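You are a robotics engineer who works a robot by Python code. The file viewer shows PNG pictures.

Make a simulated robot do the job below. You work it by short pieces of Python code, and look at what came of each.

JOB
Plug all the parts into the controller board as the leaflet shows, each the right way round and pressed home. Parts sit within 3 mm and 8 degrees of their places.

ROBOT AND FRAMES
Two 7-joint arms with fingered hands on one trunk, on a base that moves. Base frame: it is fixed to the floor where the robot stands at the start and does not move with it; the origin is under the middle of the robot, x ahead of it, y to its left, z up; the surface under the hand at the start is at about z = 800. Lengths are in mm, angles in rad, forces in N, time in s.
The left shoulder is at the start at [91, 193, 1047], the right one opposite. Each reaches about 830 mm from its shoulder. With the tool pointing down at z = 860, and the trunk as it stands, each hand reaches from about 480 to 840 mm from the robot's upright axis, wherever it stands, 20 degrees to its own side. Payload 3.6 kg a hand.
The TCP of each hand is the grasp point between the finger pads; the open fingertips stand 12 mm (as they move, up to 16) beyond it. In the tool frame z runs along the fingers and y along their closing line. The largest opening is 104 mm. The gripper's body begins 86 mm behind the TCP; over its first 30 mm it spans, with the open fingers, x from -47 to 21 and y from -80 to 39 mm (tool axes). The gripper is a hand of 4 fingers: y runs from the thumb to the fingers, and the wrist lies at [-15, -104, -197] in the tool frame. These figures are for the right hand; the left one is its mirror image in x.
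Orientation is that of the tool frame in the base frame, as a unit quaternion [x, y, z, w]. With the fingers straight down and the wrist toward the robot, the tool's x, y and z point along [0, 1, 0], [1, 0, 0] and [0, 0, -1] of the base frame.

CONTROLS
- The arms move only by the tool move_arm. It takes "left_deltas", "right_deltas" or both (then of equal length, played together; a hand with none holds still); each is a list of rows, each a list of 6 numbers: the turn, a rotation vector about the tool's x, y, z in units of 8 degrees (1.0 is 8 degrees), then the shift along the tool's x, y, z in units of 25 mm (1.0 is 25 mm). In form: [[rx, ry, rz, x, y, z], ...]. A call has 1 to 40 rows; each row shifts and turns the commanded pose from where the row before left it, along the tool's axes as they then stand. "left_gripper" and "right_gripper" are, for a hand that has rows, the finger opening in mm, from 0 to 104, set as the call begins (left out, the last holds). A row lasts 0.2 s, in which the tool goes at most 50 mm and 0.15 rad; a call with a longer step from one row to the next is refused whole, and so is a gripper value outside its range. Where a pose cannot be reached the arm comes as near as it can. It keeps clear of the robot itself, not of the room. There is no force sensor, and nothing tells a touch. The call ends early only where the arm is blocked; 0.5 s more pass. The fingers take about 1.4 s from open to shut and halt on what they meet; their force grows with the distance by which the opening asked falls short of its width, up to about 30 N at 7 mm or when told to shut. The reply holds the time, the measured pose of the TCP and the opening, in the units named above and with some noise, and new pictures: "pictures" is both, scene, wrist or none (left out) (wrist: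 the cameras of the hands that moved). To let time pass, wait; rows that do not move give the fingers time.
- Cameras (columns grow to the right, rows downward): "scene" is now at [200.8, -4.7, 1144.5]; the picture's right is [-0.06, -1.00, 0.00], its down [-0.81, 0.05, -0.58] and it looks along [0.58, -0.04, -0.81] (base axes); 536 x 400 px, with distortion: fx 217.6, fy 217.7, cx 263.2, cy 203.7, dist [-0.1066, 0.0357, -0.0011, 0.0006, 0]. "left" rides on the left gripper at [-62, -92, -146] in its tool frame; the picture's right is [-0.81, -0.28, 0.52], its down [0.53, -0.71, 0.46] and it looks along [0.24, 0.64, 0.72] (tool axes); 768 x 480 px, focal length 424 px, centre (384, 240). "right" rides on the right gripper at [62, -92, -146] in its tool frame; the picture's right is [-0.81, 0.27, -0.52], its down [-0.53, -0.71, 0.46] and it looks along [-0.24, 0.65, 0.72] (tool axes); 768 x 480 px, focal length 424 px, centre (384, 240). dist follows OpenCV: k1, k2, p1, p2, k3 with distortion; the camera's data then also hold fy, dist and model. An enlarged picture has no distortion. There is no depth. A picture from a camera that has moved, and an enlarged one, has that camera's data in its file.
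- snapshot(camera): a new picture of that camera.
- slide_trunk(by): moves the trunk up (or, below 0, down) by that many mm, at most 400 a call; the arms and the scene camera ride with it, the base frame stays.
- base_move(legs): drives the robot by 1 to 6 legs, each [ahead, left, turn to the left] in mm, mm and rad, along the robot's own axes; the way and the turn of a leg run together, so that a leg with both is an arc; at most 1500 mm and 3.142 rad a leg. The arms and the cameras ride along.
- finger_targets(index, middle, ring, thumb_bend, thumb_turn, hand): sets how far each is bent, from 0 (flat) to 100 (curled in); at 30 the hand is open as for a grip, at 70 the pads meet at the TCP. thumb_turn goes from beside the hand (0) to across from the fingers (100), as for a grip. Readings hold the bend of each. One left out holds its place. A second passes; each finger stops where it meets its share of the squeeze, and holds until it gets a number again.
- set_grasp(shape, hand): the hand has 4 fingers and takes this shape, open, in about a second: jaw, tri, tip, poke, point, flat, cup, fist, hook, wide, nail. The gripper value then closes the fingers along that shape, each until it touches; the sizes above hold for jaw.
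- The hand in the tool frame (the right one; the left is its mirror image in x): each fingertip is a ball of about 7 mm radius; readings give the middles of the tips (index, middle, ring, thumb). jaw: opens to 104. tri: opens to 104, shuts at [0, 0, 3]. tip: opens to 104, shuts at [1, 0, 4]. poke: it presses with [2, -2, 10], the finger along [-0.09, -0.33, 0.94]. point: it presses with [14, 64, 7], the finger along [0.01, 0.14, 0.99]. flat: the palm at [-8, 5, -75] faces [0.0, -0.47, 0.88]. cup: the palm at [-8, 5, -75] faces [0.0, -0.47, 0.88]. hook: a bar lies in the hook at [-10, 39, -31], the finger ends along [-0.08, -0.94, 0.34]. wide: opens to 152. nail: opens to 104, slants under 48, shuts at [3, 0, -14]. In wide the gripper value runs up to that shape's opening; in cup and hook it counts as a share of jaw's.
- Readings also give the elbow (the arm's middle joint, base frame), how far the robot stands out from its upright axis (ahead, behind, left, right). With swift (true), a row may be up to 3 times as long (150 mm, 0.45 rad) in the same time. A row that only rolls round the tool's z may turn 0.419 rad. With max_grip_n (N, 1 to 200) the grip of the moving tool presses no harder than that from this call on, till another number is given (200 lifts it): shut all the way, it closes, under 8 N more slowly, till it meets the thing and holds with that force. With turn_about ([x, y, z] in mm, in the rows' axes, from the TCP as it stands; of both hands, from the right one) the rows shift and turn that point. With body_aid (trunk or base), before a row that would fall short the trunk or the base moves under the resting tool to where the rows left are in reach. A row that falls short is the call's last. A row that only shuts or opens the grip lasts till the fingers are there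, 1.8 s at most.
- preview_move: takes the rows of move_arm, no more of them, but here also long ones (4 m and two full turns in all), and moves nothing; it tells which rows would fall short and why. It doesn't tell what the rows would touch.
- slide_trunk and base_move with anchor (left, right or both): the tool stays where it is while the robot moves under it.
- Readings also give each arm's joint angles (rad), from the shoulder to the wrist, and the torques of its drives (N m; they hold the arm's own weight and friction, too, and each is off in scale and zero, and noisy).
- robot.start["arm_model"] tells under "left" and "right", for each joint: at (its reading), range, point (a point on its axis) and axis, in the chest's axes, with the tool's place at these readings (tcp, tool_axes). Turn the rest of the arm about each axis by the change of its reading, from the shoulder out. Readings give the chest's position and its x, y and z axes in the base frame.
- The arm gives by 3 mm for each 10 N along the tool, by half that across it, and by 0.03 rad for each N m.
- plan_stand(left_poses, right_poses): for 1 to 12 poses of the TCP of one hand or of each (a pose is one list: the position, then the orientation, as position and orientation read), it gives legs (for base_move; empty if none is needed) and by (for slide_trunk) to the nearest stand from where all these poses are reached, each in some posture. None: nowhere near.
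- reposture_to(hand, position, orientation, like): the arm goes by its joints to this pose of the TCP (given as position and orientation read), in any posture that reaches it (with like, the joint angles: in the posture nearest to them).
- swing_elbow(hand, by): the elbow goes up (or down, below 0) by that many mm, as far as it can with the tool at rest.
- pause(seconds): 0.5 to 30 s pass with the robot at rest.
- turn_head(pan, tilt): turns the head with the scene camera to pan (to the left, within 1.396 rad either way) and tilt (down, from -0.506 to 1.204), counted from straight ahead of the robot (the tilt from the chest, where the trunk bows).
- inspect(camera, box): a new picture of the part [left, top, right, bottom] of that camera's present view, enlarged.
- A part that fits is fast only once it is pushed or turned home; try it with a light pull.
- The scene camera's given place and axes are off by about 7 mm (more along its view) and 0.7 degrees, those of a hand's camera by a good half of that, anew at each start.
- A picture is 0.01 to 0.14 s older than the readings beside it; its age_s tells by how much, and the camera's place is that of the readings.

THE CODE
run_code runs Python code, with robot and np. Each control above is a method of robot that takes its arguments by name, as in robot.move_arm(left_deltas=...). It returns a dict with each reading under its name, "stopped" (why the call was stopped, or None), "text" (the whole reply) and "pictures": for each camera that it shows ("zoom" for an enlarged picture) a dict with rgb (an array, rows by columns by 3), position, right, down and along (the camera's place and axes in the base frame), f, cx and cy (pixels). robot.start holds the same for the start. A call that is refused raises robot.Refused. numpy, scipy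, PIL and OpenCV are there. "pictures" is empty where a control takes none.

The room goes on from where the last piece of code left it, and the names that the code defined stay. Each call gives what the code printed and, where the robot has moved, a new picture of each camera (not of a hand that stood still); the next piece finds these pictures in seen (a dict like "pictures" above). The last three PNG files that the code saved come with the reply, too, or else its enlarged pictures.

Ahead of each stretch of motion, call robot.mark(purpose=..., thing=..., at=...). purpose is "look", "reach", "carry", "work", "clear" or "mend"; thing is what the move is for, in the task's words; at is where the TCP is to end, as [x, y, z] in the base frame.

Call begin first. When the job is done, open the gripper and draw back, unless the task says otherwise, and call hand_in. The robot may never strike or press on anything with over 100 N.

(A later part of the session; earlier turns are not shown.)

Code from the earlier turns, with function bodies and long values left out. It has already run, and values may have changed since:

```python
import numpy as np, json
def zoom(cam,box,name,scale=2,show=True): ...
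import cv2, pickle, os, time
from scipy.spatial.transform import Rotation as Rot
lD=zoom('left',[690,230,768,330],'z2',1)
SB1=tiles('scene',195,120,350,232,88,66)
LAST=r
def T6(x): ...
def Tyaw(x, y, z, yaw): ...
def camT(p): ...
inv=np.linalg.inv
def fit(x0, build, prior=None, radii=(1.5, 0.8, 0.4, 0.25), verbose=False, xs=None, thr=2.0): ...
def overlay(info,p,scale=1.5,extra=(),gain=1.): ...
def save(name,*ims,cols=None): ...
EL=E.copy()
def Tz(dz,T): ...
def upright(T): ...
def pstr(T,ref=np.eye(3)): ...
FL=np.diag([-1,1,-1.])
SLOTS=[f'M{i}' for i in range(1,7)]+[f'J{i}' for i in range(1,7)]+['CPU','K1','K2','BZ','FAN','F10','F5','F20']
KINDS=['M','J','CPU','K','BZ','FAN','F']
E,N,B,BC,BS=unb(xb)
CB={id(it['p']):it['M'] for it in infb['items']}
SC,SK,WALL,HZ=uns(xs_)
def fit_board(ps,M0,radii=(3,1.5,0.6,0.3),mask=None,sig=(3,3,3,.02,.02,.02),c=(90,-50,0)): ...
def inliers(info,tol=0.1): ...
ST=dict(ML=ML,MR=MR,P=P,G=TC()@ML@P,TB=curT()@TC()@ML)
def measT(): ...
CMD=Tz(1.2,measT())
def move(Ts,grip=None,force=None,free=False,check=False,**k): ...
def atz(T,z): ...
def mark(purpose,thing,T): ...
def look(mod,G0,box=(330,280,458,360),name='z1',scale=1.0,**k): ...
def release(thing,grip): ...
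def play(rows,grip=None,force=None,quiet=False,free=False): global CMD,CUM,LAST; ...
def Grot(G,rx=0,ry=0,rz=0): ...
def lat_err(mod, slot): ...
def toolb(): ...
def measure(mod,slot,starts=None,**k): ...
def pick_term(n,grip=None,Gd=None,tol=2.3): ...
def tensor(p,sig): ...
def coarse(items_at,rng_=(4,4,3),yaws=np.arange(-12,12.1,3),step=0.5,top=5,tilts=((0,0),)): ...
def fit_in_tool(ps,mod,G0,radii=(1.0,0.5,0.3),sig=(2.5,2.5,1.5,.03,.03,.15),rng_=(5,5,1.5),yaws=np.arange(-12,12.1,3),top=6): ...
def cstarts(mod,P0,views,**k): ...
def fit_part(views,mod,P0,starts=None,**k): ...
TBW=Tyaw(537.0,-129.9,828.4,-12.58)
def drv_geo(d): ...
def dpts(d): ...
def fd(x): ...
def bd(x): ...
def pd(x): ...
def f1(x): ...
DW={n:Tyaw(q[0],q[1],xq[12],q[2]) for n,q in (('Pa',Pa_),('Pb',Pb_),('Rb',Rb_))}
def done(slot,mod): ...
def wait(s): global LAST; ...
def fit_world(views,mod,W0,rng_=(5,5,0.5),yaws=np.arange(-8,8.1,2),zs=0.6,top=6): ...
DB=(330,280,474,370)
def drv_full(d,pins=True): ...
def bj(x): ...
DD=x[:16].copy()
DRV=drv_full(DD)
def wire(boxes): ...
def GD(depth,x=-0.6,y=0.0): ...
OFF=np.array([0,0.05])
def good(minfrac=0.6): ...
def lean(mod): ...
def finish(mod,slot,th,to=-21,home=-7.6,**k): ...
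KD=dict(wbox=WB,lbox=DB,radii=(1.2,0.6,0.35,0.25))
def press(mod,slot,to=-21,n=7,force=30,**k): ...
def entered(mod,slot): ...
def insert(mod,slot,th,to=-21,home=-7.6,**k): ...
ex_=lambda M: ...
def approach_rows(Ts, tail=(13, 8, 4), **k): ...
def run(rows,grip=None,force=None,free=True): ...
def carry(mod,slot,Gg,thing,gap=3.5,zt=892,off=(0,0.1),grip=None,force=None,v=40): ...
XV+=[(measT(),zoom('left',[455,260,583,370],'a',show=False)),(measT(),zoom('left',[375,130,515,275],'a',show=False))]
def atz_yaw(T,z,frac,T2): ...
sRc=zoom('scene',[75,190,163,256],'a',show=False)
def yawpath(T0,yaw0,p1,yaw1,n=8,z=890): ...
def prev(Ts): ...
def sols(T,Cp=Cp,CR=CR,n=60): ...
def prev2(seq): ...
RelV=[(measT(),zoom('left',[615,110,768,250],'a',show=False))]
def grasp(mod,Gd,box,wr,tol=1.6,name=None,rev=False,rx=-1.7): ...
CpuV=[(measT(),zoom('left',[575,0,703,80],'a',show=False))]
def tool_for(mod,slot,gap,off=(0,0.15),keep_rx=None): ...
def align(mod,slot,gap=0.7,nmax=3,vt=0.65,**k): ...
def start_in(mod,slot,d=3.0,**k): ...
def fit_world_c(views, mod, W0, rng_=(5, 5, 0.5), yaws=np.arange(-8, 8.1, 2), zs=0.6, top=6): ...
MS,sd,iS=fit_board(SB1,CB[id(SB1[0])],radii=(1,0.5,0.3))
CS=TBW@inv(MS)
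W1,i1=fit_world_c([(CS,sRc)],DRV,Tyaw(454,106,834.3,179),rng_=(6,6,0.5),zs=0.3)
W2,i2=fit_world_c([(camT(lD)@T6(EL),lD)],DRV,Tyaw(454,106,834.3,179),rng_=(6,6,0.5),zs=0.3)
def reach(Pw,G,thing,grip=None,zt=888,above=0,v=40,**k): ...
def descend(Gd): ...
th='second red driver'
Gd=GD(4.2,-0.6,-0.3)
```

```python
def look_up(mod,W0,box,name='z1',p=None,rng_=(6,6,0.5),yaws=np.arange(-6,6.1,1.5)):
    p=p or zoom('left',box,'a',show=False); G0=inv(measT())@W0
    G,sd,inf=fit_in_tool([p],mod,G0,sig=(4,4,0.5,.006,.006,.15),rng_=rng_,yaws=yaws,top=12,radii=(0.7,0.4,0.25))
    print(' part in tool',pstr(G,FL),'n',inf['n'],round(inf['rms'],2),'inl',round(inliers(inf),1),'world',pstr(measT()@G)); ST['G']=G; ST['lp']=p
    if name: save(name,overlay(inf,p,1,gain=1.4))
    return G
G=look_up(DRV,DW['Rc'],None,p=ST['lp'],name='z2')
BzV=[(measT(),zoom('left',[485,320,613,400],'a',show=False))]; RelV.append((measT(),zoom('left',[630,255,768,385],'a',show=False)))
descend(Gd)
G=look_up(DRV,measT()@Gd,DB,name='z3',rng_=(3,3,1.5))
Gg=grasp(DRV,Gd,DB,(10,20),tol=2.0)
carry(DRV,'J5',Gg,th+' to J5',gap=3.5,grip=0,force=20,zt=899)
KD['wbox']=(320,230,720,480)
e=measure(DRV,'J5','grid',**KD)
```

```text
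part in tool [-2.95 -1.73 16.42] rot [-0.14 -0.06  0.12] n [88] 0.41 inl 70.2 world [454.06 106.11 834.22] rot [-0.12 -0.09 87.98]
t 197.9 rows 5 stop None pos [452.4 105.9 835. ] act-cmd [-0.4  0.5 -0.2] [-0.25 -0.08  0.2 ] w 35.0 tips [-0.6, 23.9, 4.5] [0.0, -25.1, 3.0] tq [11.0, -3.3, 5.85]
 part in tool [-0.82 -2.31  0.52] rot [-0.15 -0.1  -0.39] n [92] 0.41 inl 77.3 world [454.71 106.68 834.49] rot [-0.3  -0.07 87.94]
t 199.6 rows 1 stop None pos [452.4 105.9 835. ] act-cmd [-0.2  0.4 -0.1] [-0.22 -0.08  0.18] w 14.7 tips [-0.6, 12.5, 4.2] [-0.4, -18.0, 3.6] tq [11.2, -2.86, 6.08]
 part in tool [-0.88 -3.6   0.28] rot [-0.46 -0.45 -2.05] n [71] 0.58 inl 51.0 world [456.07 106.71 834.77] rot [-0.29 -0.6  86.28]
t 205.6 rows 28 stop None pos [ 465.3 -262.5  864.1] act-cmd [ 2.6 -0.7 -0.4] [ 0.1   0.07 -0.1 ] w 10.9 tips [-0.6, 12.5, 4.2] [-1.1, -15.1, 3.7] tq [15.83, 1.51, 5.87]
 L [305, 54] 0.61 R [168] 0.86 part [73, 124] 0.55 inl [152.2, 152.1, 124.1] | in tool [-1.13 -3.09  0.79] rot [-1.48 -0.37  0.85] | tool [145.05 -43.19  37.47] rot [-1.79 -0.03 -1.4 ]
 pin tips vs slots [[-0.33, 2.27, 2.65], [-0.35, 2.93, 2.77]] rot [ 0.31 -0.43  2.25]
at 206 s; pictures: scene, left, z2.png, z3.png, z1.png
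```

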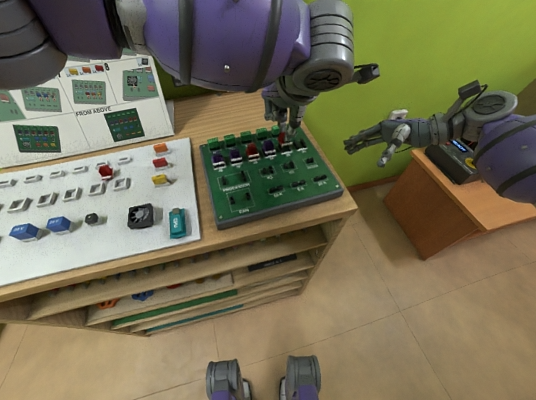

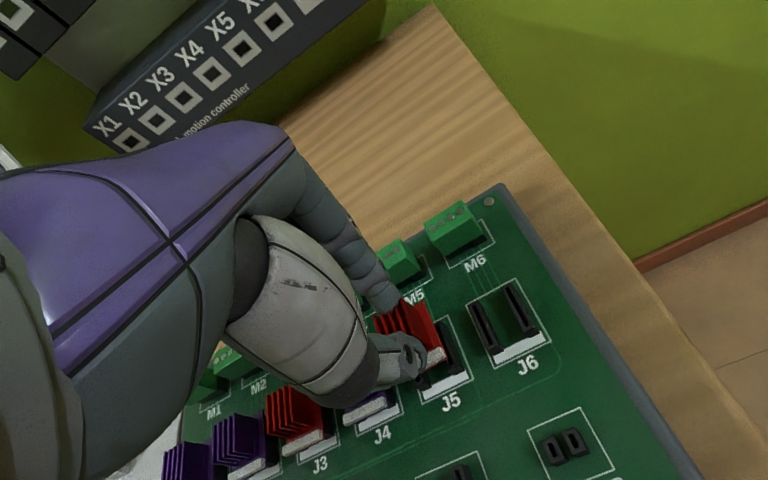

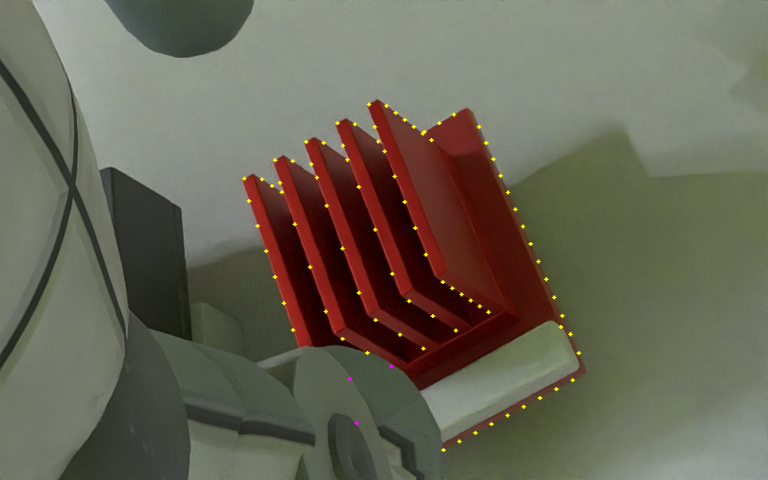

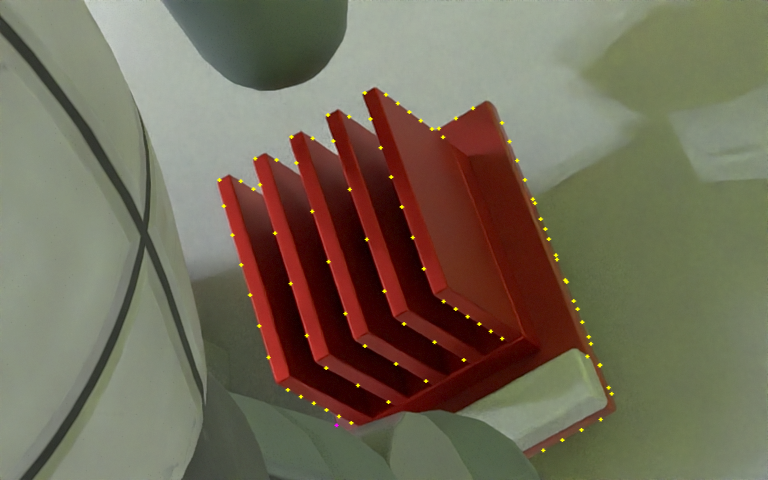

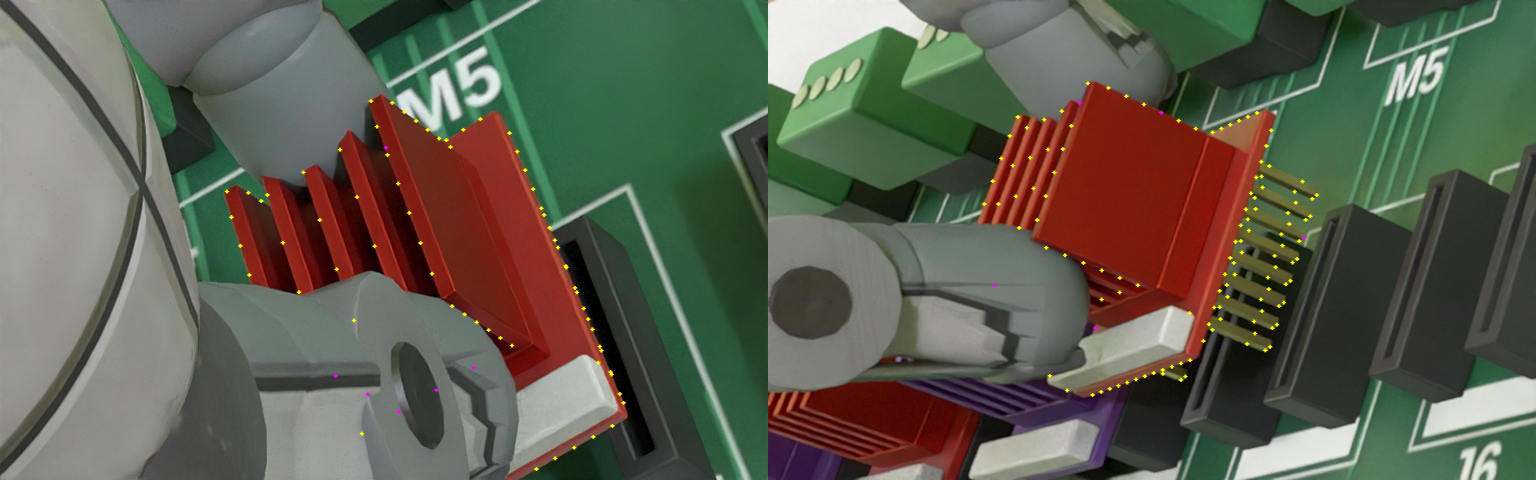

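```python
ok=insert(DRV,'J5',th,**KD)
```

```text
t 206.5 rows 2 stop None pos [ 462.2 -261.8  862.2] act-cmd [ 1.   0.4 -0.4] [-0.2   0.16  0.07] w 10.7 tips [-0.6, 12.5, 4.2] [0.6, -15.3, 3.2] tq [15.82, 1.3, 5.84]
 L [315, 68] 0.66 R [174] 0.95 part [70, 122] 0.56 inl [150.6, 150.6, 95.8] | in tool [-0.8  -3.11  0.84] rot [-1.47 -0.24 -0.28] | tool [145.24 -46.09  35.89] rot [-1.32  0.17  0.8 ]
 pin tips vs slots [[-0.76, -0.42, 1.09], [-0.76, -0.74, 1.1]] rot [-0.16 -0.06 -1.07]
t 207.1 rows 2 stop None pos [ 462.2 -262.3  862.5] act-cmd [0.6 0.7 0.2] [-0.13  0.15 -0.26] w 10.7 tips [-0.6, 12.5, 4.2] [0.6, -15.3, 3.2] tq [15.92, 1.38, 6.0]
 L [302, 59] 0.75 R [176] 0.9 part [70, 124] 0.58 inl [147.8, 147.8, 147.7] | in tool [-0.81 -3.09  0.76] rot [-1.54 -0.23 -0.28] | tool [146.5  -45.6   35.84] rot [-1.54  0.2   0.09]
 pin tips vs slots [[0.53, 0.06, 1.11], [0.53, -0.05, 1.12]] rot [-0.   -0.03 -0.36]
t 207.8 rows 2 stop None pos [ 463.4 -262.7  862.5] act-cmd [ 1.7 -0.2  0.6] [ 0.32 -0.13 -0.15] w 10.7 tips [-0.6, 12.5, 4.2] [0.6, -15.3, 3.2] tq [15.37, 2.56, 5.78]
 L [313, 63] 0.71 R [173] 0.92 part [70, 125] 0.58 inl [151.6, 151.6, 101.6] | in tool [-0.83 -3.13  0.74] rot [-1.51 -0.22 -0.28] | tool [145.5  -44.54  36.02] rot [-1.72  0.65 -0.61]
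 pin tips vs slots [[-0.62, 1.08, 1.37], [-0.62, 1.18, 1.24]] rot [0.21 0.43 0.33]
not aligned
at 208 s; pictures: scene, z1.png
```

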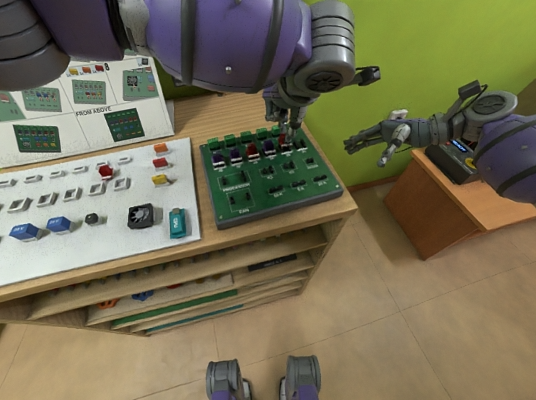

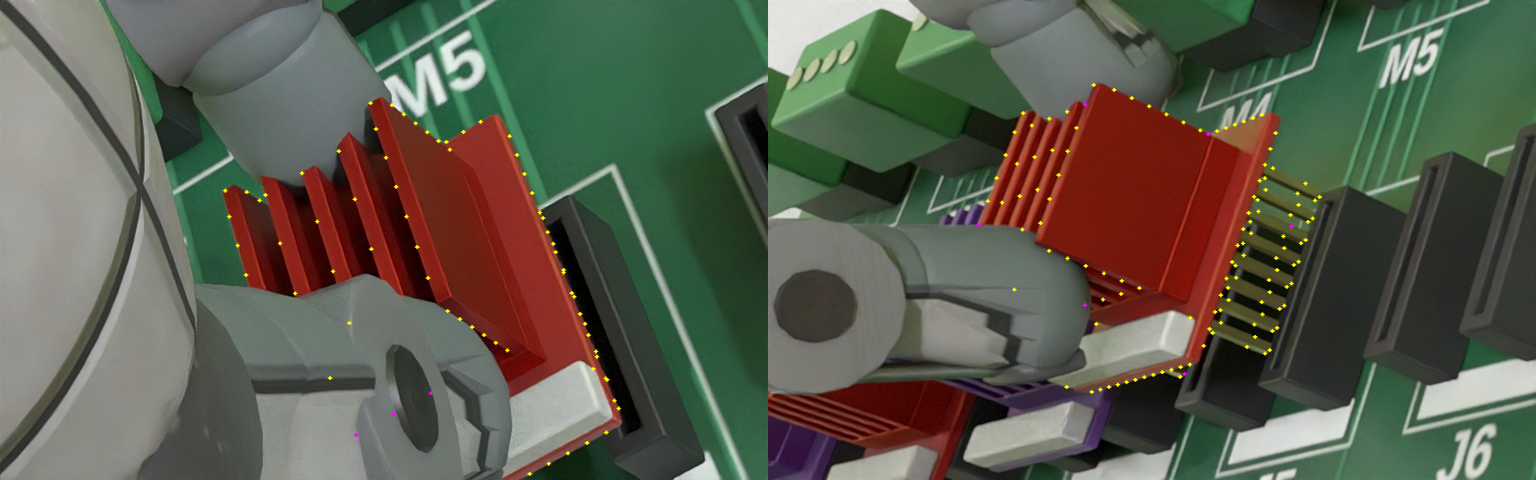

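```python
def align(mod,slot,gap=0.5,nmax=3,vt=0.7,**k):
    for i in range(nmax+1):
        e=ST['e']; dv=e[:,:2].mean(0)-OFF; d=np.abs(dv); gp=e[:,2].min(); rv=np.degrees(np.abs(Rot.from_matrix(ST['P'][:3,:3]).as_rotvec()))
        if d[0]<0.55 and d[1]<vt and gp<1.8 and rv[0]<1.5 and rv[1]<2.8 and rv[2]<1.4: return True
        if i==nmax: return False
        g_=gap if d.max()<1.5 else gap+0.5
        keep=np.sign(dv)*np.minimum(0.3*d,0.3)
        G0=ST['G'].copy(); move([tool_for(mod,slot,g_,OFF+keep)],v=3,w=0.07,ramp=1,nmin=2); measure(mod,slot,**k)
        D=inv(G0)@ST['G']
        if np.degrees(abs(Rot.from_matrix(D[:3,:3]).as_rotvec()[2]))>3 and lat_err(mod,slot)>0.5: print('part moved in the pinch'); return False
def start_in(mod,slot,d=3.0,**k):
    e=ST['e']; gp=e[:,2].mean(); ST['z0']=toolb()[2,3]-gp; ST['cz']=-d
    c=(OFF-e[:,:2].mean(0))*0.7; c[0]-=0.6*lean(mod); ST['uv0']=toolb()[:2,3]+c; Rb=toolb()[:3,:3]; dz=-gp-d
    play([np.r_[0,0,0,Rb.T@np.r_[c*a,dz*b]/25].tolist() for a,b in ((1,0.15),(0,0.4),(0,0.45))]); return measure(mod,slot,**k)
ok=insert(DRV,'J5',th,**KD)
```

```text
t 208.2 rows 2 stop None pos [ 462.6 -261.9  861.4] act-cmd [1.6 0.7 0.4] [ 0.08 -0.18  0.33] w 10.7 tips [-0.6, 12.5, 4.2] [-1.4, -14.6, 3.3] tq [15.32, 2.34, 5.79]
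 L [305, 56] 0.68 R [173] 0.87 part [71, 124] 0.66 inl [146.3, 145.9, 90.7] | in tool [-0.8  -3.07  0.82] rot [-1.37 -1.27 -0.15] | tool [145.41 -45.39  35.17] rot [-1.56  0.08 -0.65]
 pin tips vs slots [[0.01, 0.27, 0.22], [0.0, 0.41, 0.57]] rot [ 0.2  -1.2   0.48]
t 209.2 rows 3 stop None pos [ 461.8 -263.2  859.9] act-cmd [ 1.2 -0.4  2.3] [ 0.1  -0.19  0.21] w 10.7 tips [-0.6, 12.5, 4.2] [-0.3, -14.7, 3.2] tq [13.03, 1.2, 4.92]
 L [306, 60] 0.71 R [176] 0.87 part [59, 106] 0.51 inl [135.3, 135.2, 135.2] | in tool [-0.72 -3.06  0.43] rot [-1.12  0.4  -0.66] | tool [146.28 -46.07  33.02] rot [-1.65  0.1  -0.66]
 pin tips vs slots [[0.03, -0.19, -1.3], [0.03, -0.19, -1.45]] rot [0.53 0.51 0.01]
t 210.8 rows 7 stop None pos [ 462.2 -263.4  851.5] act-cmd [ 1.5 -0.8 11.8] [-0.27 -0.58  0.21] w 11.2 tips [-0.6, 12.5, 4.2] [-0.1, -14.2, 2.0] tq [3.23, -0.85, -1.04]
 L [280, 56] 0.73 R [163] 0.8 part [61, 69] 0.64 inl [108.8, 108.7, 108.7] | in tool [-0.34 -2.58 -1.07] rot [-2.15  0.28 -1.16] | tool [146.51 -45.84  25.08] rot [-2.06 -0.15 -0.7 ]
 pin tips vs slots [[0.04, 0.26, -7.79], [0.04, 0.12, -7.83]] rot [-0.09  0.13 -0.46]
 deflection 11.3
t 211.7 rows 3 stop None pos [ 461.7 -262.1  852.9] act-cmd [ 0.8  0.6 -0.7] [ 0.21 -0.23  0.3 ] w 10.6 tips [-0.6, 12.5, 4.2] [0.1, -14.7, 2.3] tq [14.79, 1.27, 5.25]
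 L [289, 62] 0.69 R [160] 0.74 part [63, 69] 0.57 inl [111.5, 111.3, 89.5] | in tool [-0.5  -2.61  0.25] rot [-1.58 -0.23 -1.14] | tool [146.31 -45.86  26.41] rot [-1.51  0.23 -0.65]
 pin tips vs slots [[0.05, 0.26, -7.78], [0.05, 0.12, -7.79]] rot [-0.07  0.01 -0.49]
 pull: deflection -1.3 part rose 0.03
HOME
at 212 s; pictures: scene, left, z1.png
```

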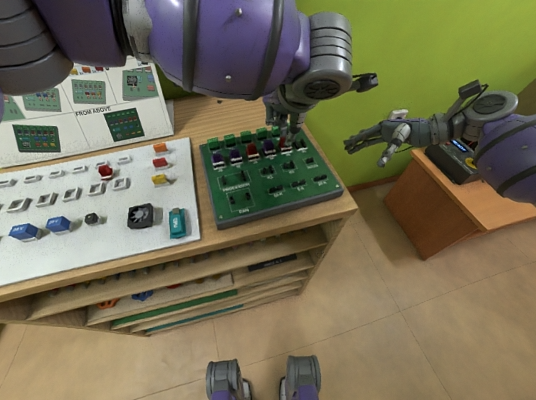

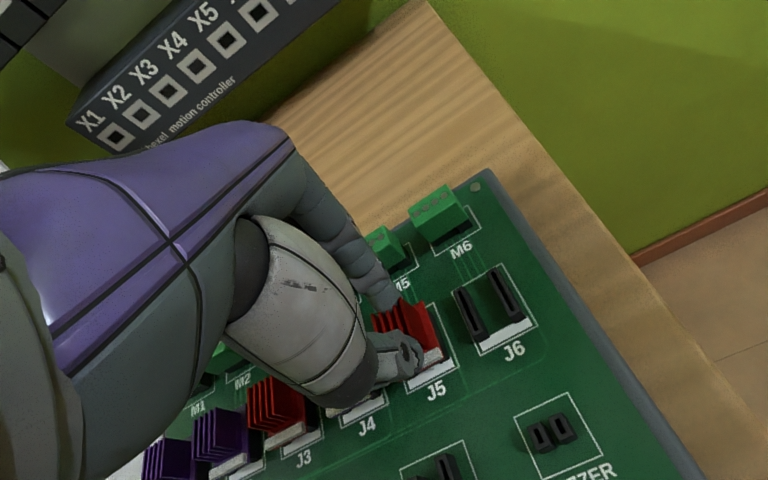

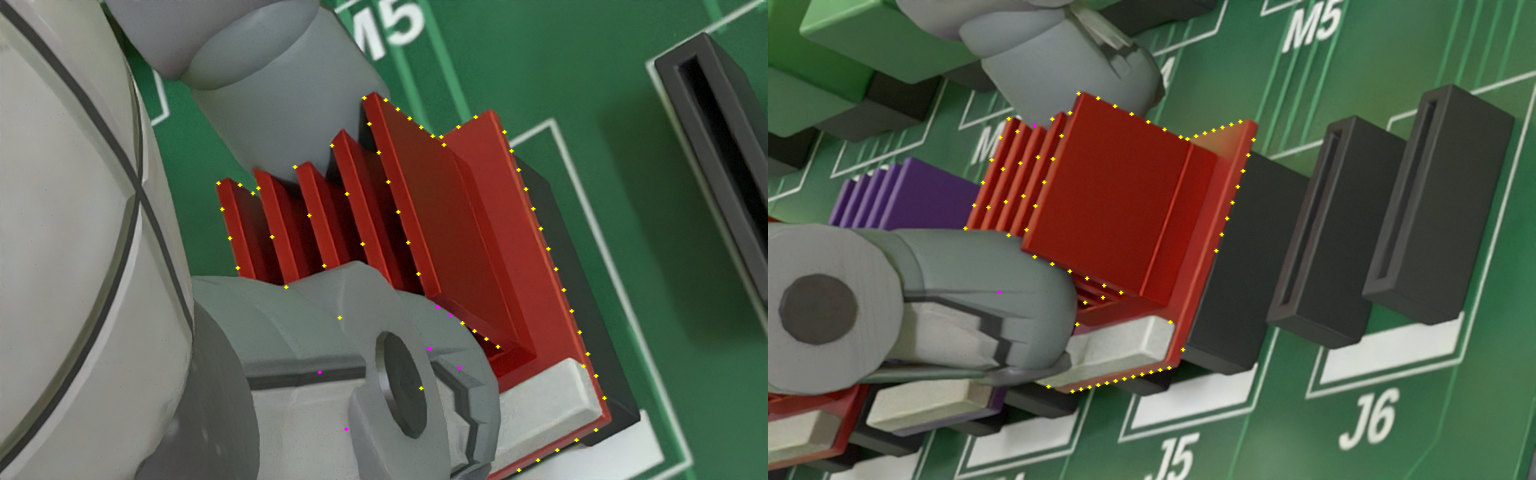

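```python
sF1=zoom('scene',[115,135,203,201],'z2',1.5)
done('J5',DRV); release(th,32)
th='third red driver'; Gd=GD(4.0,-0.6,-0.3)
reach(DW['Rb'],Gd,th,zt=892)
G=look_up(DRV,DW['Rb'],DB,name='z3',rng_=(4,4,1.0)); assert np.abs(G[:3,3]-Gd[:3,3]).max()<5
Gg=grasp(DRV,Gd,DB,(10,20),tol=2.0)
carry(DRV,'J6',Gg,th+' to J6',gap=3.2,grip=0,force=20,zt=897)
KD['wbox']=(290,250,640,480)
e=measure(DRV,'J6','grid',**KD)
ok=insert(DRV,'J6',th,**KD)
```

```text
t 217.2 rows 17 stop None pos [605.5 106.1 836.1] act-cmd [0.8 0.1 1.2] [ 0.05 -0.03  0.07] w 32.8 tips [0.0, 24.0, 4.3] [0.5, -24.2, 2.0] tq [9.15, -3.37, 6.8]
 part in tool [-0.5  -2.5   1.85] rot [-0.12 -0.05  0.05] n [91] 0.37 inl 77.5 world [602.99 106.11 834.24] rot [  -0.07    0.09 -102.24]
t 217.8 rows 2 stop None pos [604.8 107.1 834.1] act-cmd [0.6 0.9 0.9] [ 0.15 -0.12  0.07] w 32.8 tips [0.0, 24.0, 4.3] [0.5, -24.2, 2.0] tq [9.02, -3.24, 6.64]
t 219.3 rows 1 stop None pos [604.7 107.1 834.1] act-cmd [0.4 0.9 0.9] [ 0.15 -0.1   0.05] w 15.0 tips [-0.5, 11.7, 4.1] [-0.4, -18.4, 3.5] tq [9.19, -3.93, 6.8]
 part in tool [-1.53 -4.85 -1.02] rot [-0.85 -0.44 -2.58] n [74] 0.63 inl 57.8 world [599.62 106.65 835.09] rot [  -0.76    0.51 -104.88]
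t 223.2 rows 17 stop None pos [ 456.8 -297.2  862.7] act-cmd [ 0.7  0.1 -0.2] [-0.07 -0.09 -0.16] w 11.9 tips [-1.3, 11.0, 4.0] [-0.9, -15.4, 1.9] tq [16.05, 0.82, 5.84]
 L [132, 49] 0.77 R [99] 0.78 part [71, 126] 0.63 inl [149.6, 149.3, 148.2] | in tool [-2.37 -3.86 -1.  ] rot [-1.49 -0.86 -1.21] | tool [180.95 -43.03  35.74] rot [-1.9  -0.23 -1.6 ]
 pin tips vs slots [[0.4, 1.94, 2.59], [0.4, 2.04, 2.91]] rot [ 0.42 -1.09  0.37]
t 224.0 rows 2 stop None pos [ 455.4 -297.7  860.9] act-cmd [ 0.5 -0.5 -0.2] [-0.11  0.11  0.2 ] w 11.9 tips [-1.3, 11.0, 4.0] [-0.9, -15.4, 1.9] tq [16.81, 1.24, 5.9]
 L [137, 42] 0.77 R [95] 0.74 part [73, 119] 0.61 inl [149.4, 92.1, 88.7] | in tool [-2.39 -3.83 -1.04] rot [-1.61 -0.23 -1.2 ] | tool [181.34 -45.11  33.65] rot [-1.45  0.84 -1.58]
 pin tips vs slots [[0.06, -0.38, 0.77], [0.06, -0.26, 0.59]] rot [-0.17  0.6   0.39]
t 225.0 rows 3 stop None pos [ 455.  -297.3  858.8] act-cmd [-0.2 -0.3  1.3] [-0.25  0.12  0.24] w 12.0 tips [-1.3, 11.0, 4.0] [-1.7, -16.4, 2.2] tq [14.71, 0.09, 4.99]
 L [131, 41] 0.8 R [97] 0.6 part [65, 105] 0.69 inl [132.9, 132.9, 132.8] | in tool [-2.47 -3.74 -1.3 ] rot [-1.81 -1.95 -0.49] | tool [180.41 -44.59  31.66] rot [-1.59  0.71 -1.58]
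 pin tips vs slots [[0.05, 0.11, -1.22], [0.05, 0.43, -0.85]] rot [-0.19 -1.25  1.07]
t 226.6 rows 7 stop None pos [ 456.  -297.9  850.4] act-cmd [ 1.1 -0.5 10.9] [-0.65 -0.2   0.13] w 10.5 tips [-1.1, 10.8, 4.0] [-1.0, -14.6, 1.8] tq [5.73, 2.12, -0.34]
 L [114, 26] 0.76 R [75] 0.73 part [63, 68] 0.65 inl [105.9, 105.7, 105.7] | in tool [-2.12 -3.46 -2.48] rot [-1.8  -0.45  0.06] | tool [181.25 -45.14  23.67] rot [-1.93  0.26 -1.43]
 pin tips vs slots [[0.05, -0.13, -7.88], [0.04, 0.31, -7.82]] rot [ 0.13 -0.22  1.48]
 deflection 11.7
t 227.5 rows 3 stop None pos [ 454.5 -297.1  851.5] act-cmd [-0.5  0.4 -2.3] [-0.1   0.09  0.1 ] w 10.1 tips [-1.1, 10.8, 4.0] [-1.0, -14.6, 1.8] tq [17.74, 0.47, 6.75]
 L [118, 28] 0.76 R [64] 0.72 part [62, 68] 0.57 inl [109.6, 109.4, 109.3] | in tool [-2.04 -3.49 -1.24] rot [-1.43 -0.95 -0.09] | tool [181.26 -45.16  24.91] rot [-1.56  0.65 -1.54]
 pin tips vs slots [[0.04, -0.11, -7.89], [0.03, 0.31, -7.79]] rot [ 0.14 -0.32  1.45]
 pull: deflection -1.4 part rose 0.01
HOME
at 228 s; pictures: scene, left, z2.png, z3.png, z1.png
```

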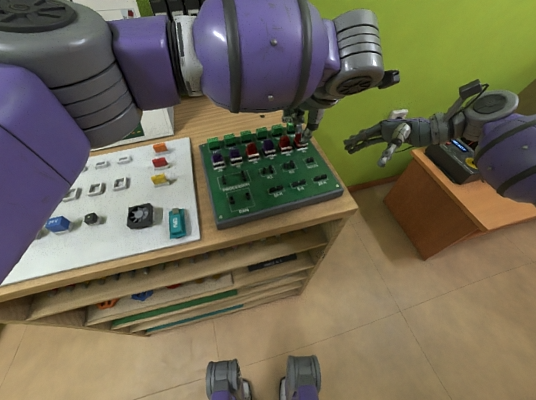

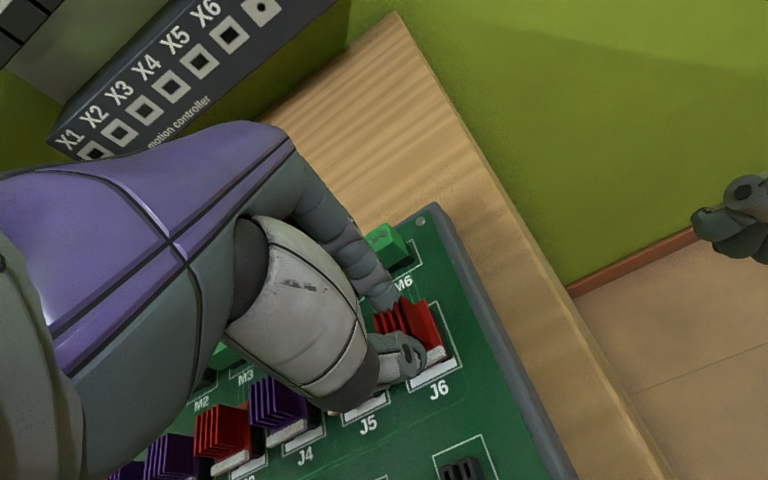

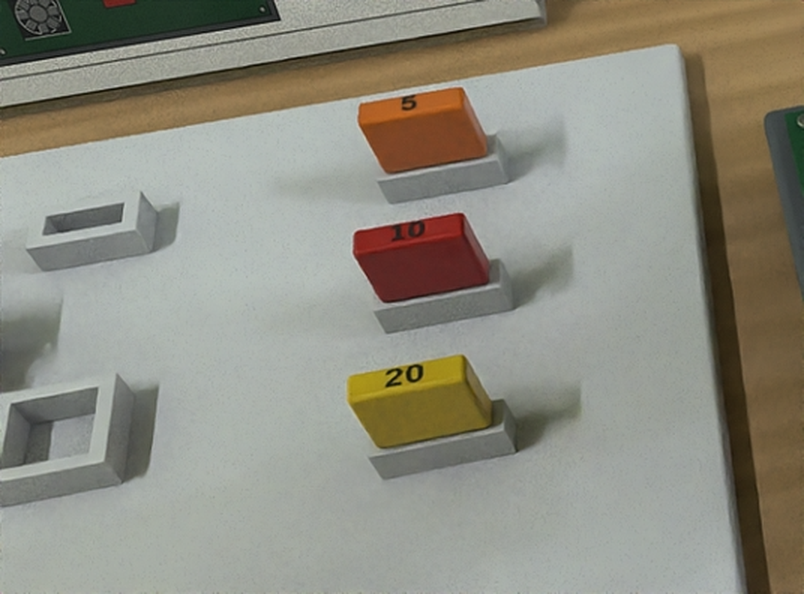

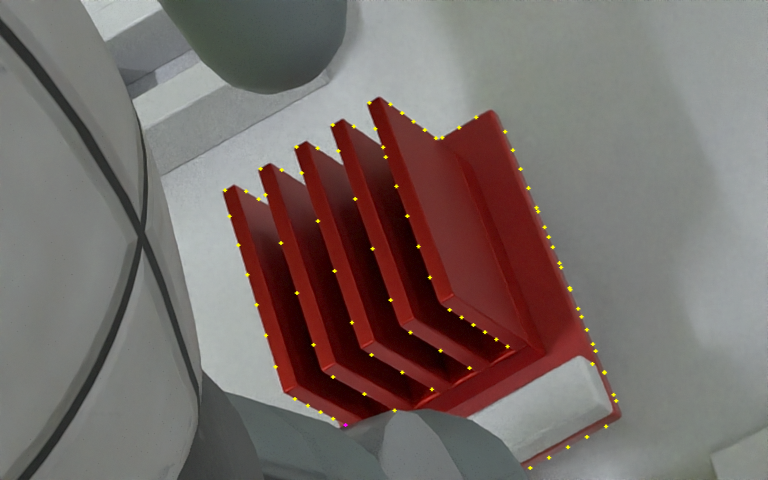

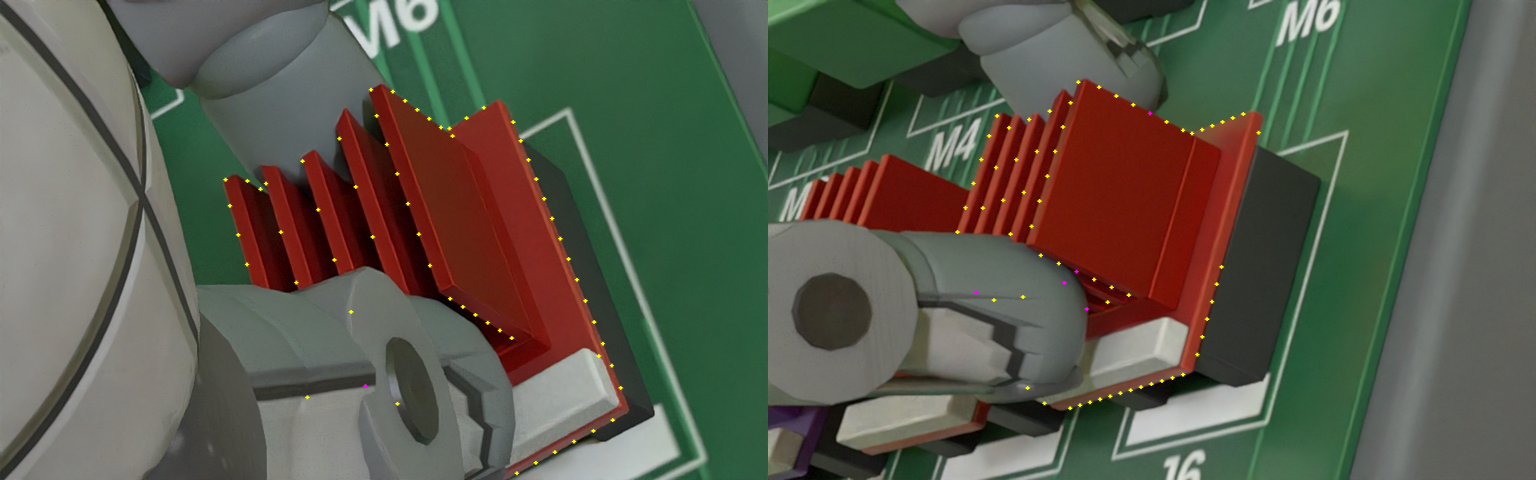

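```python
import inspect as _i, os
print(SLOTS,KINDS); print(np.round(SK,2)); print(np.round(BS,2)); print(np.round(SC,1)); print(WALL,HZ,np.round(DD,2),DRV['H'],DRV['W'],DRV['pin'])
print(LAST['text'])
print(pstr(TBW),pstr(ST['TB']))
```

```text
['M1', 'M2', 'M3', 'M4', 'M5', 'M6', 'J1', 'J2', 'J3', 'J4', 'J5', 'J6', 'CPU', 'K1', 'K2', 'BZ', 'FAN', 'F10', 'F5', 'F20'] ['M', 'J', 'CPU', 'K', 'BZ', 'FAN', 'F']
[[ -4.    10.01   4.12   7.12   3.66   6.45]
 [ -8.44   1.71  20.36   8.44   1.71  20.35]
 [-19.84   1.72  14.41  19.84   1.68  20.28]
 [ -6.93   1.73   6.45   6.93   1.73  11.98]
 [ -3.95   1.72   4.46   3.95   1.72   4.45]
 [-14.9    3.52   8.53  14.9    3.5    8.54]
 [ -7.44   7.44   1.78   7.44   7.46   1.76]]
[[26.54 17.43]
 [26.54 33.67]
 [61.28 31.47]
 [29.53 22.56]
 [21.59 21.6 ]
 [43.41 43.41]
 [30.51 12.65]]
[[  -0.1   -0.1]
 [  36.7   -0. ]
 [  73.4   -0. ]
 [ 110.1   -0.1]
 [ 146.8   -0.1]
 [ 183.5   -0.1]
 [  -0.1  -48.6]
 [  36.6  -48.6]
 [  73.3  -48.7]
 [ 110.1  -48.6]
 [ 146.8  -48.7]
 [ 183.5  -48.7]
 [  20.2 -103.2]
 [  89.7 -103.2]
 [ 135.4 -103.2]
 [ 183.  -103.2]
 [  20.2 -153.8]
 [  89.7 -153.8]
 [ 135.4 -153.8]
 [ 181.  -153.8]]
1.6830082148783363 8.06056663289731 [22.69 29.64  1.5  17.81 15.85 18.79  1.46  1.4   3.01  4.39  2.97 22.75  1.03  2.68  8.01 -0.03] 17.806129304004997 18.786946797333815 8.009356909129899
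time_s: 227.5
left_position: [453.9, -296.9, 851.5]
left_orientation: [0.771, 0.636, 0.013, 0.003]
left_gripper_width: 10.1
left_shape: tip
left_bend: [66.0, 100.0, 100.0, 62.0, 100.0]
left_fingertips: [[-1.1, 10.8, 4.0], [9.3, -2.6, -57.8], [25.4, -4.2, -66.2], [-1.0, -14.6, 1.8]]
left_joint angles: [2.255, -0.028, -1.646, 1.395, 0.988, -1.613, 1.703]
left_joint torques: [17.74, 0.47, 6.75, -1.8, -1.51, -0.47, 0.08]
left_elbow: [412.9, 19.2, 1063.1]
right_position: [365.0, -413.2, 822.6]
right_orientation: [0.71, 0.455, 0.316, -0.434]
right_gripper_width: 103.7
right_shape: jaw
right_bend: [30.0, 30.0, 30.0, 30.0, 97.0]
right_fingertips: [[5.8, 57.8, 3.1], [-11.1, 58.6, 3.4], [-27.8, 58.9, -0.4], [-0.4, -58.7, 1.8]]
right_joint angles: [1.368, 0.96, -0.613, 1.257, -1.1, 1.299, -2.864]
right_joint torques: [11.99, 8.13, 6.36, 2.76, 0.85, -0.27, 0.0]
right_elbow: [-2.3, -435.8, 919.2]
left joints allow a turn about the tool's z of: [2.269, -0.698]
trunk travel left (down, up): [-275.0, 261.0]
robot x, y, heading: [-16.2, 61.6, -0.474]
stands out: [639.0, 288.0, 260.0, 539.0]
chest position: [51.7, 28.3, 1056.8]
chest axes: [[0.7235, -0.3714, -0.5819], [0.4568, 0.8896, 0.0002], [0.5176, -0.2659, 0.8133]]
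head pan, tilt: [-0.061, 0.953]
[ 538.78 -129.69  826.52] rot [  -0.     -0.   -102.58] [ 538.1  -130.    827.32] rot [   0.05    0.52 -102.64]
at 228 s; pictures: none, as the robot has not moved
```

```python
print(len(CpuV),len(RelV),len(BzV),len(XV))
for nm_,L_ in (('Cpu',CpuV),('Rel',RelV),('Bz',BzV),('X',XV)):
    for T_,p_ in L_: print(nm_,pstr(T_),p_['rgb'].shape,round(p_['f']))
save('z1',*[p for T,p in CpuV],cols=1)
save('z2',*[p for T,p in RelV+BzV],cols=2)
sc_=robot.snapshot(camera='scene')['pictures']['scene']; save('z3',cv2.resize(sc_['rgb'],None,fx=2,fy=2,interpolation=cv2.INTER_CUBIC))
```

```text
1 2 1 9
Cpu [ 476.52 -192.94  863.92] rot [ 113.6  -138.4    -1.72] (480, 768, 3) 2543
Rel [575.12 364.65 832.11] rot [150.89  97.88   0.1 ] (480, 768, 3) 1453
Rel [452.22 103.25 850.65] rot [ 124.83 -129.59    0.07] (480, 768, 3) 1565
Bz [452.22 103.25 850.65] rot [ 124.83 -129.59    0.07] (480, 768, 3) 2543
X [661.05  53.9  834.16] rot [177.69 -28.72  -0.2 ] (480, 768, 3) 1403
X [661.05  53.9  834.16] rot [177.69 -28.72  -0.2 ] (480, 768, 3) 1565
X [606.16 105.36 834.79] rot [137.89 115.68  -0.01] (480, 768, 3) 1453
X [606.16 105.36 834.79] rot [137.89 115.68  -0.01] (480, 768, 3) 1937
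X [606.16 105.36 834.79] rot [137.89 115.68  -0.01] (480, 768, 3) 1769
X [618.93  28.42 834.11] rot [-131.93 -122.44   -0.1 ] (480, 768, 3) 2260
X [618.93  28.42 834.11] rot [-131.93 -122.44   -0.1 ] (480, 768, 3) 2543
X [546.04  41.29 833.52] rot [146.72 104.21   0.28] (480, 768, 3) 1849
X [546.04  41.29 833.52] rot [146.72 104.21   0.28] (480, 768, 3) 1403
Traceback (most recent call last):
  File "code108", line 4, in <module>
    save('z1',*[p for T,p in CpuV],cols=1)
    ~~~~^^^^^^^^^^^^^^^^^^^^^^^^^^^^^^^^^^
AttributeError: 'dict' object has no attribute 'shape'
at 228 s; pictures: none, as the robot has not moved
```

```python
G_=lambda p,g=1.4:np.clip((p['rgb']/255.)**(1/g)*255,0,255).astype(np.uint8)
save('z1',*[G_(p) for T,p in CpuV+BzV+RelV],cols=2)
save('z2',*[G_(p) for T,p in XV[:1]+XV[3:4]+XV[5:9]],cols=2)
sc_=robot.snapshot(camera='scene')['pictures']['scene']; save('z3',cv2.resize(sc_['rgb'],None,fx=2,fy=2,interpolation=cv2.INTER_CUBIC))
```

```text
at 228 s; pictures: z1.png, z2.png, z3.png
```

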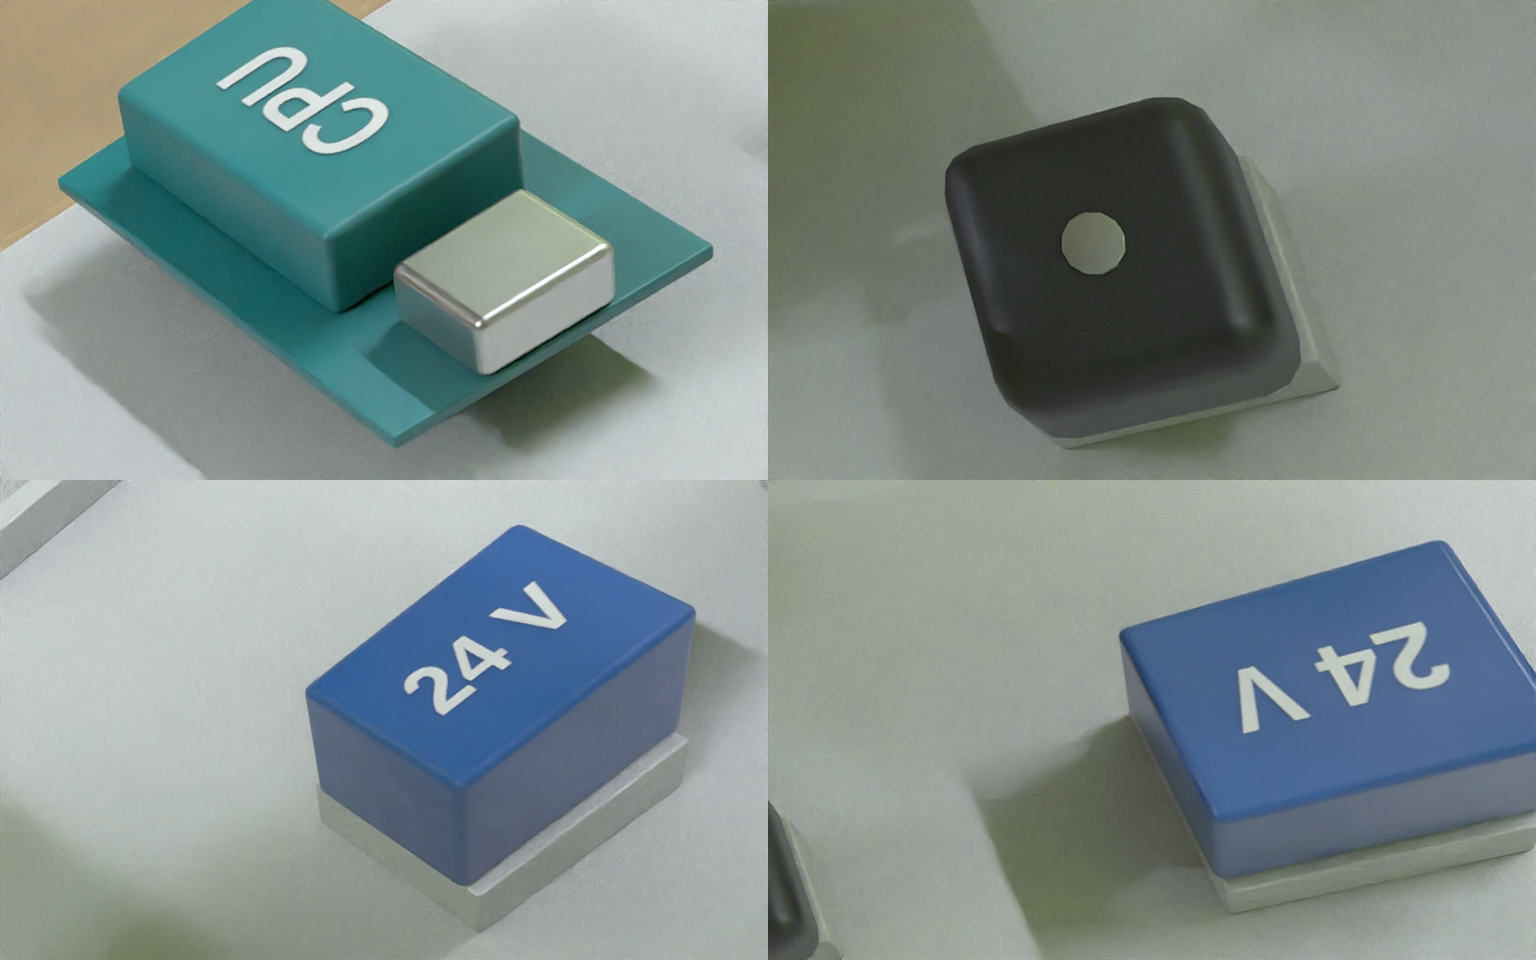

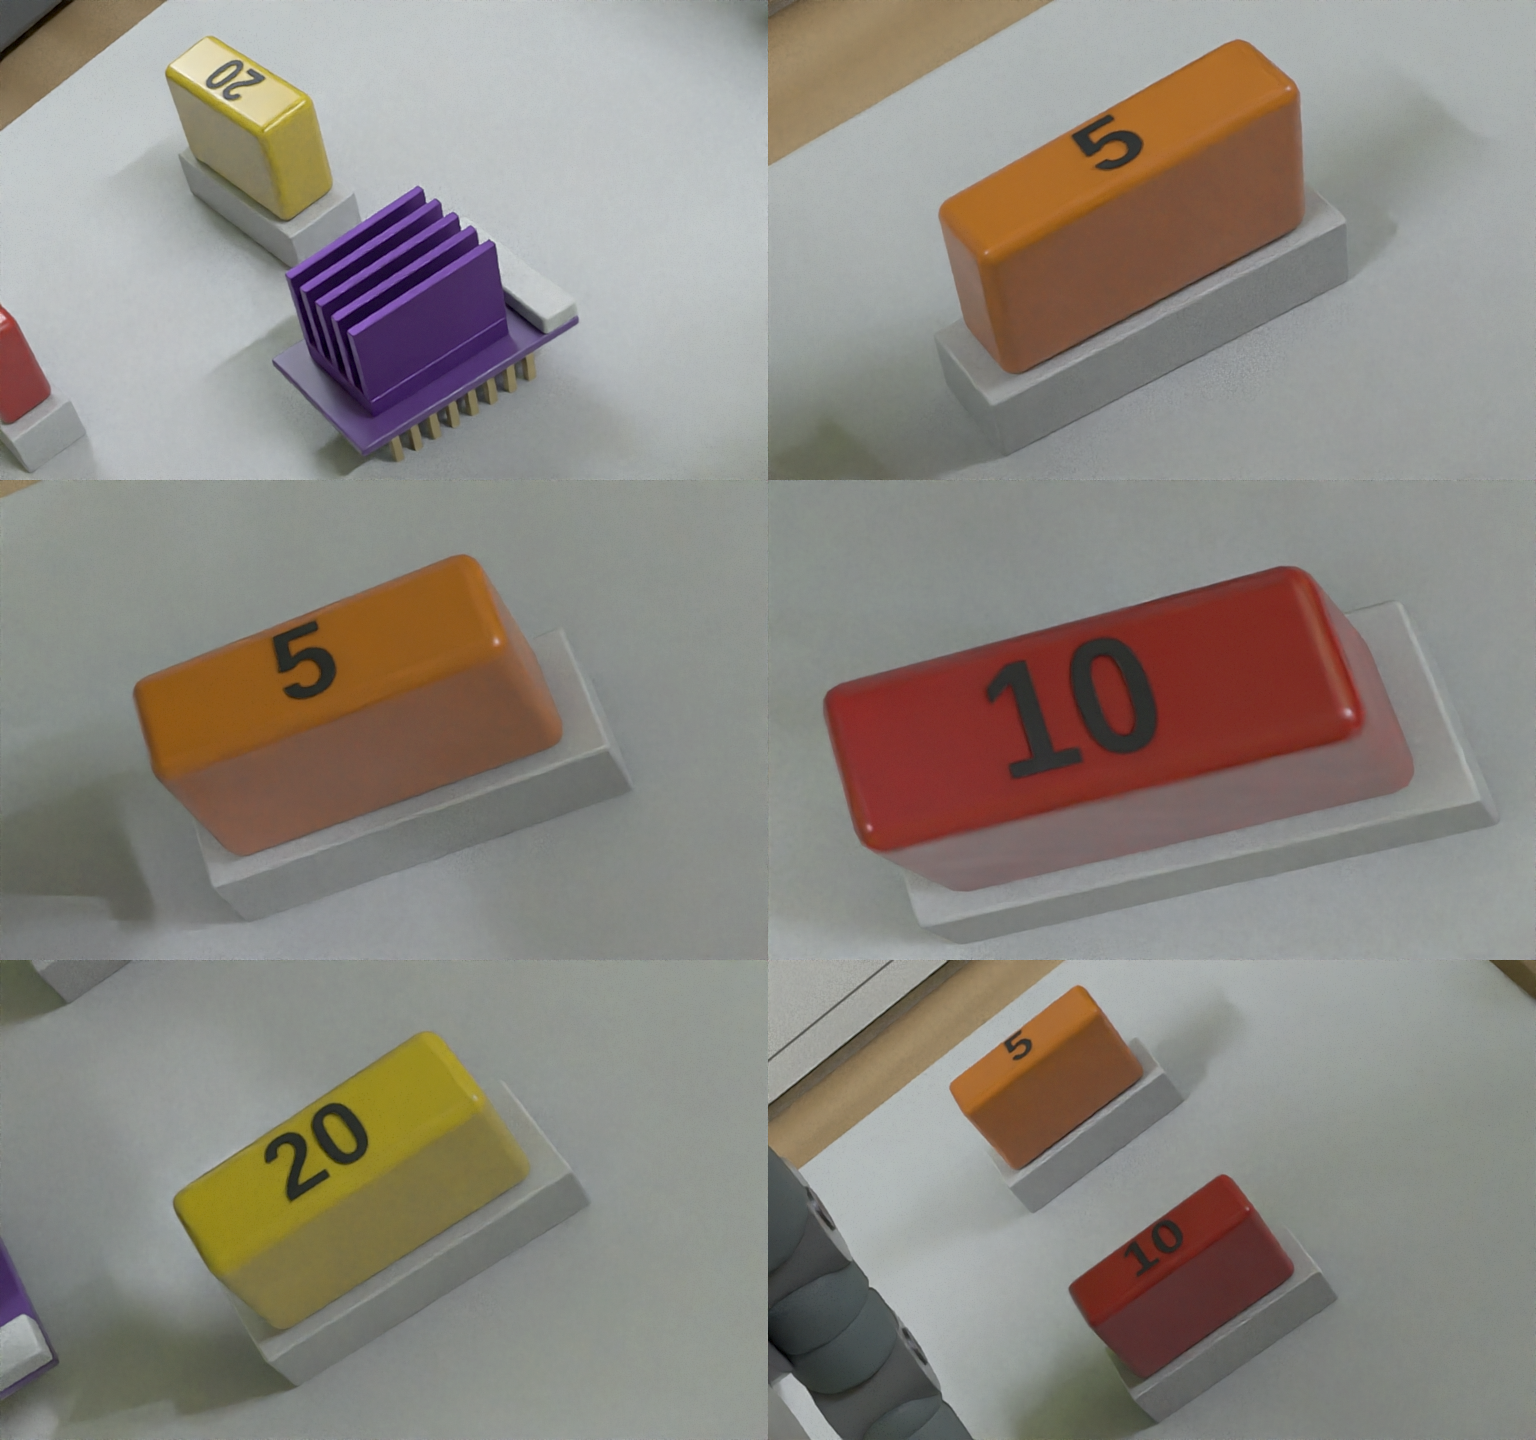

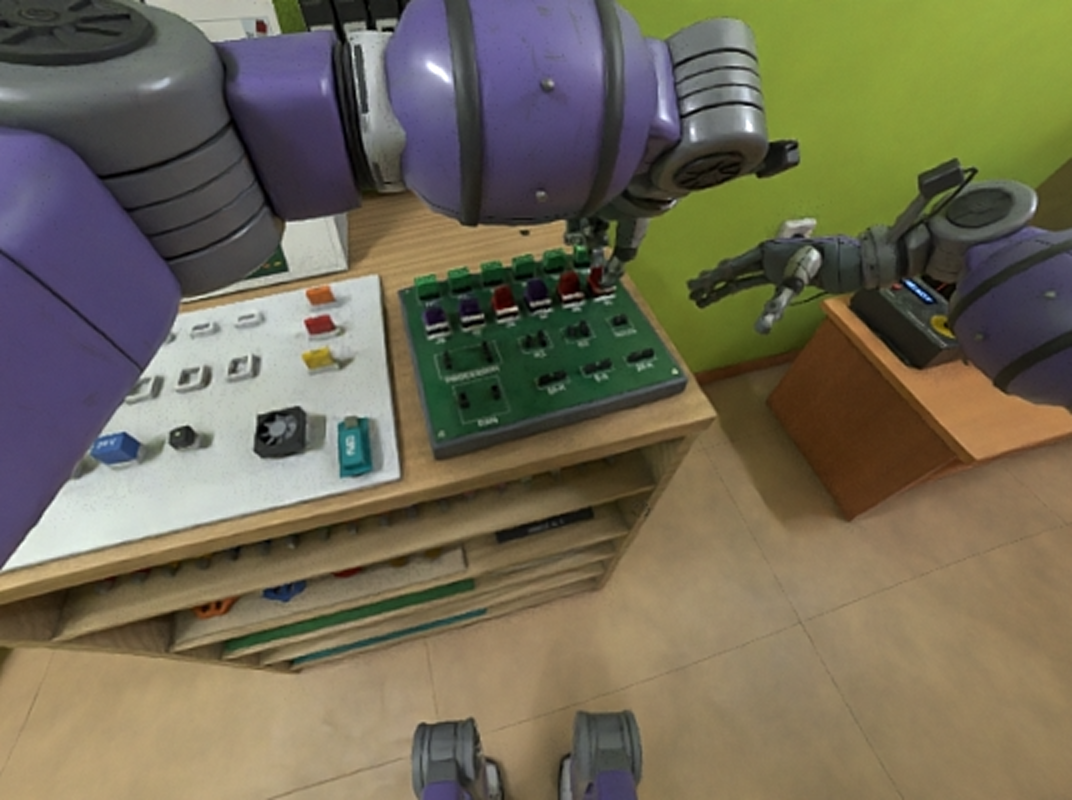

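```python
L_=[]
for k in ['z1','z2','z3','za','zb','zc','sA','sB','sC','sD','sE','lA','lB','lC','lD','rA','rB','sF','lL','lLa','sRc','sF1','l1a','l1b','l1c']:
    p=globals()[k]
    if isinstance(p,dict) and 'rgb' in p:
        im=cv2.resize(p['rgb'],(384,260)); cv2.putText(im,k,(5,25),0,0.9,(255,255,0),2); L_.append(im)
    else: print(k,type(p))
save('z1',*L_,cols=5)
```

```text
at 228 s; pictures: z1.png
```

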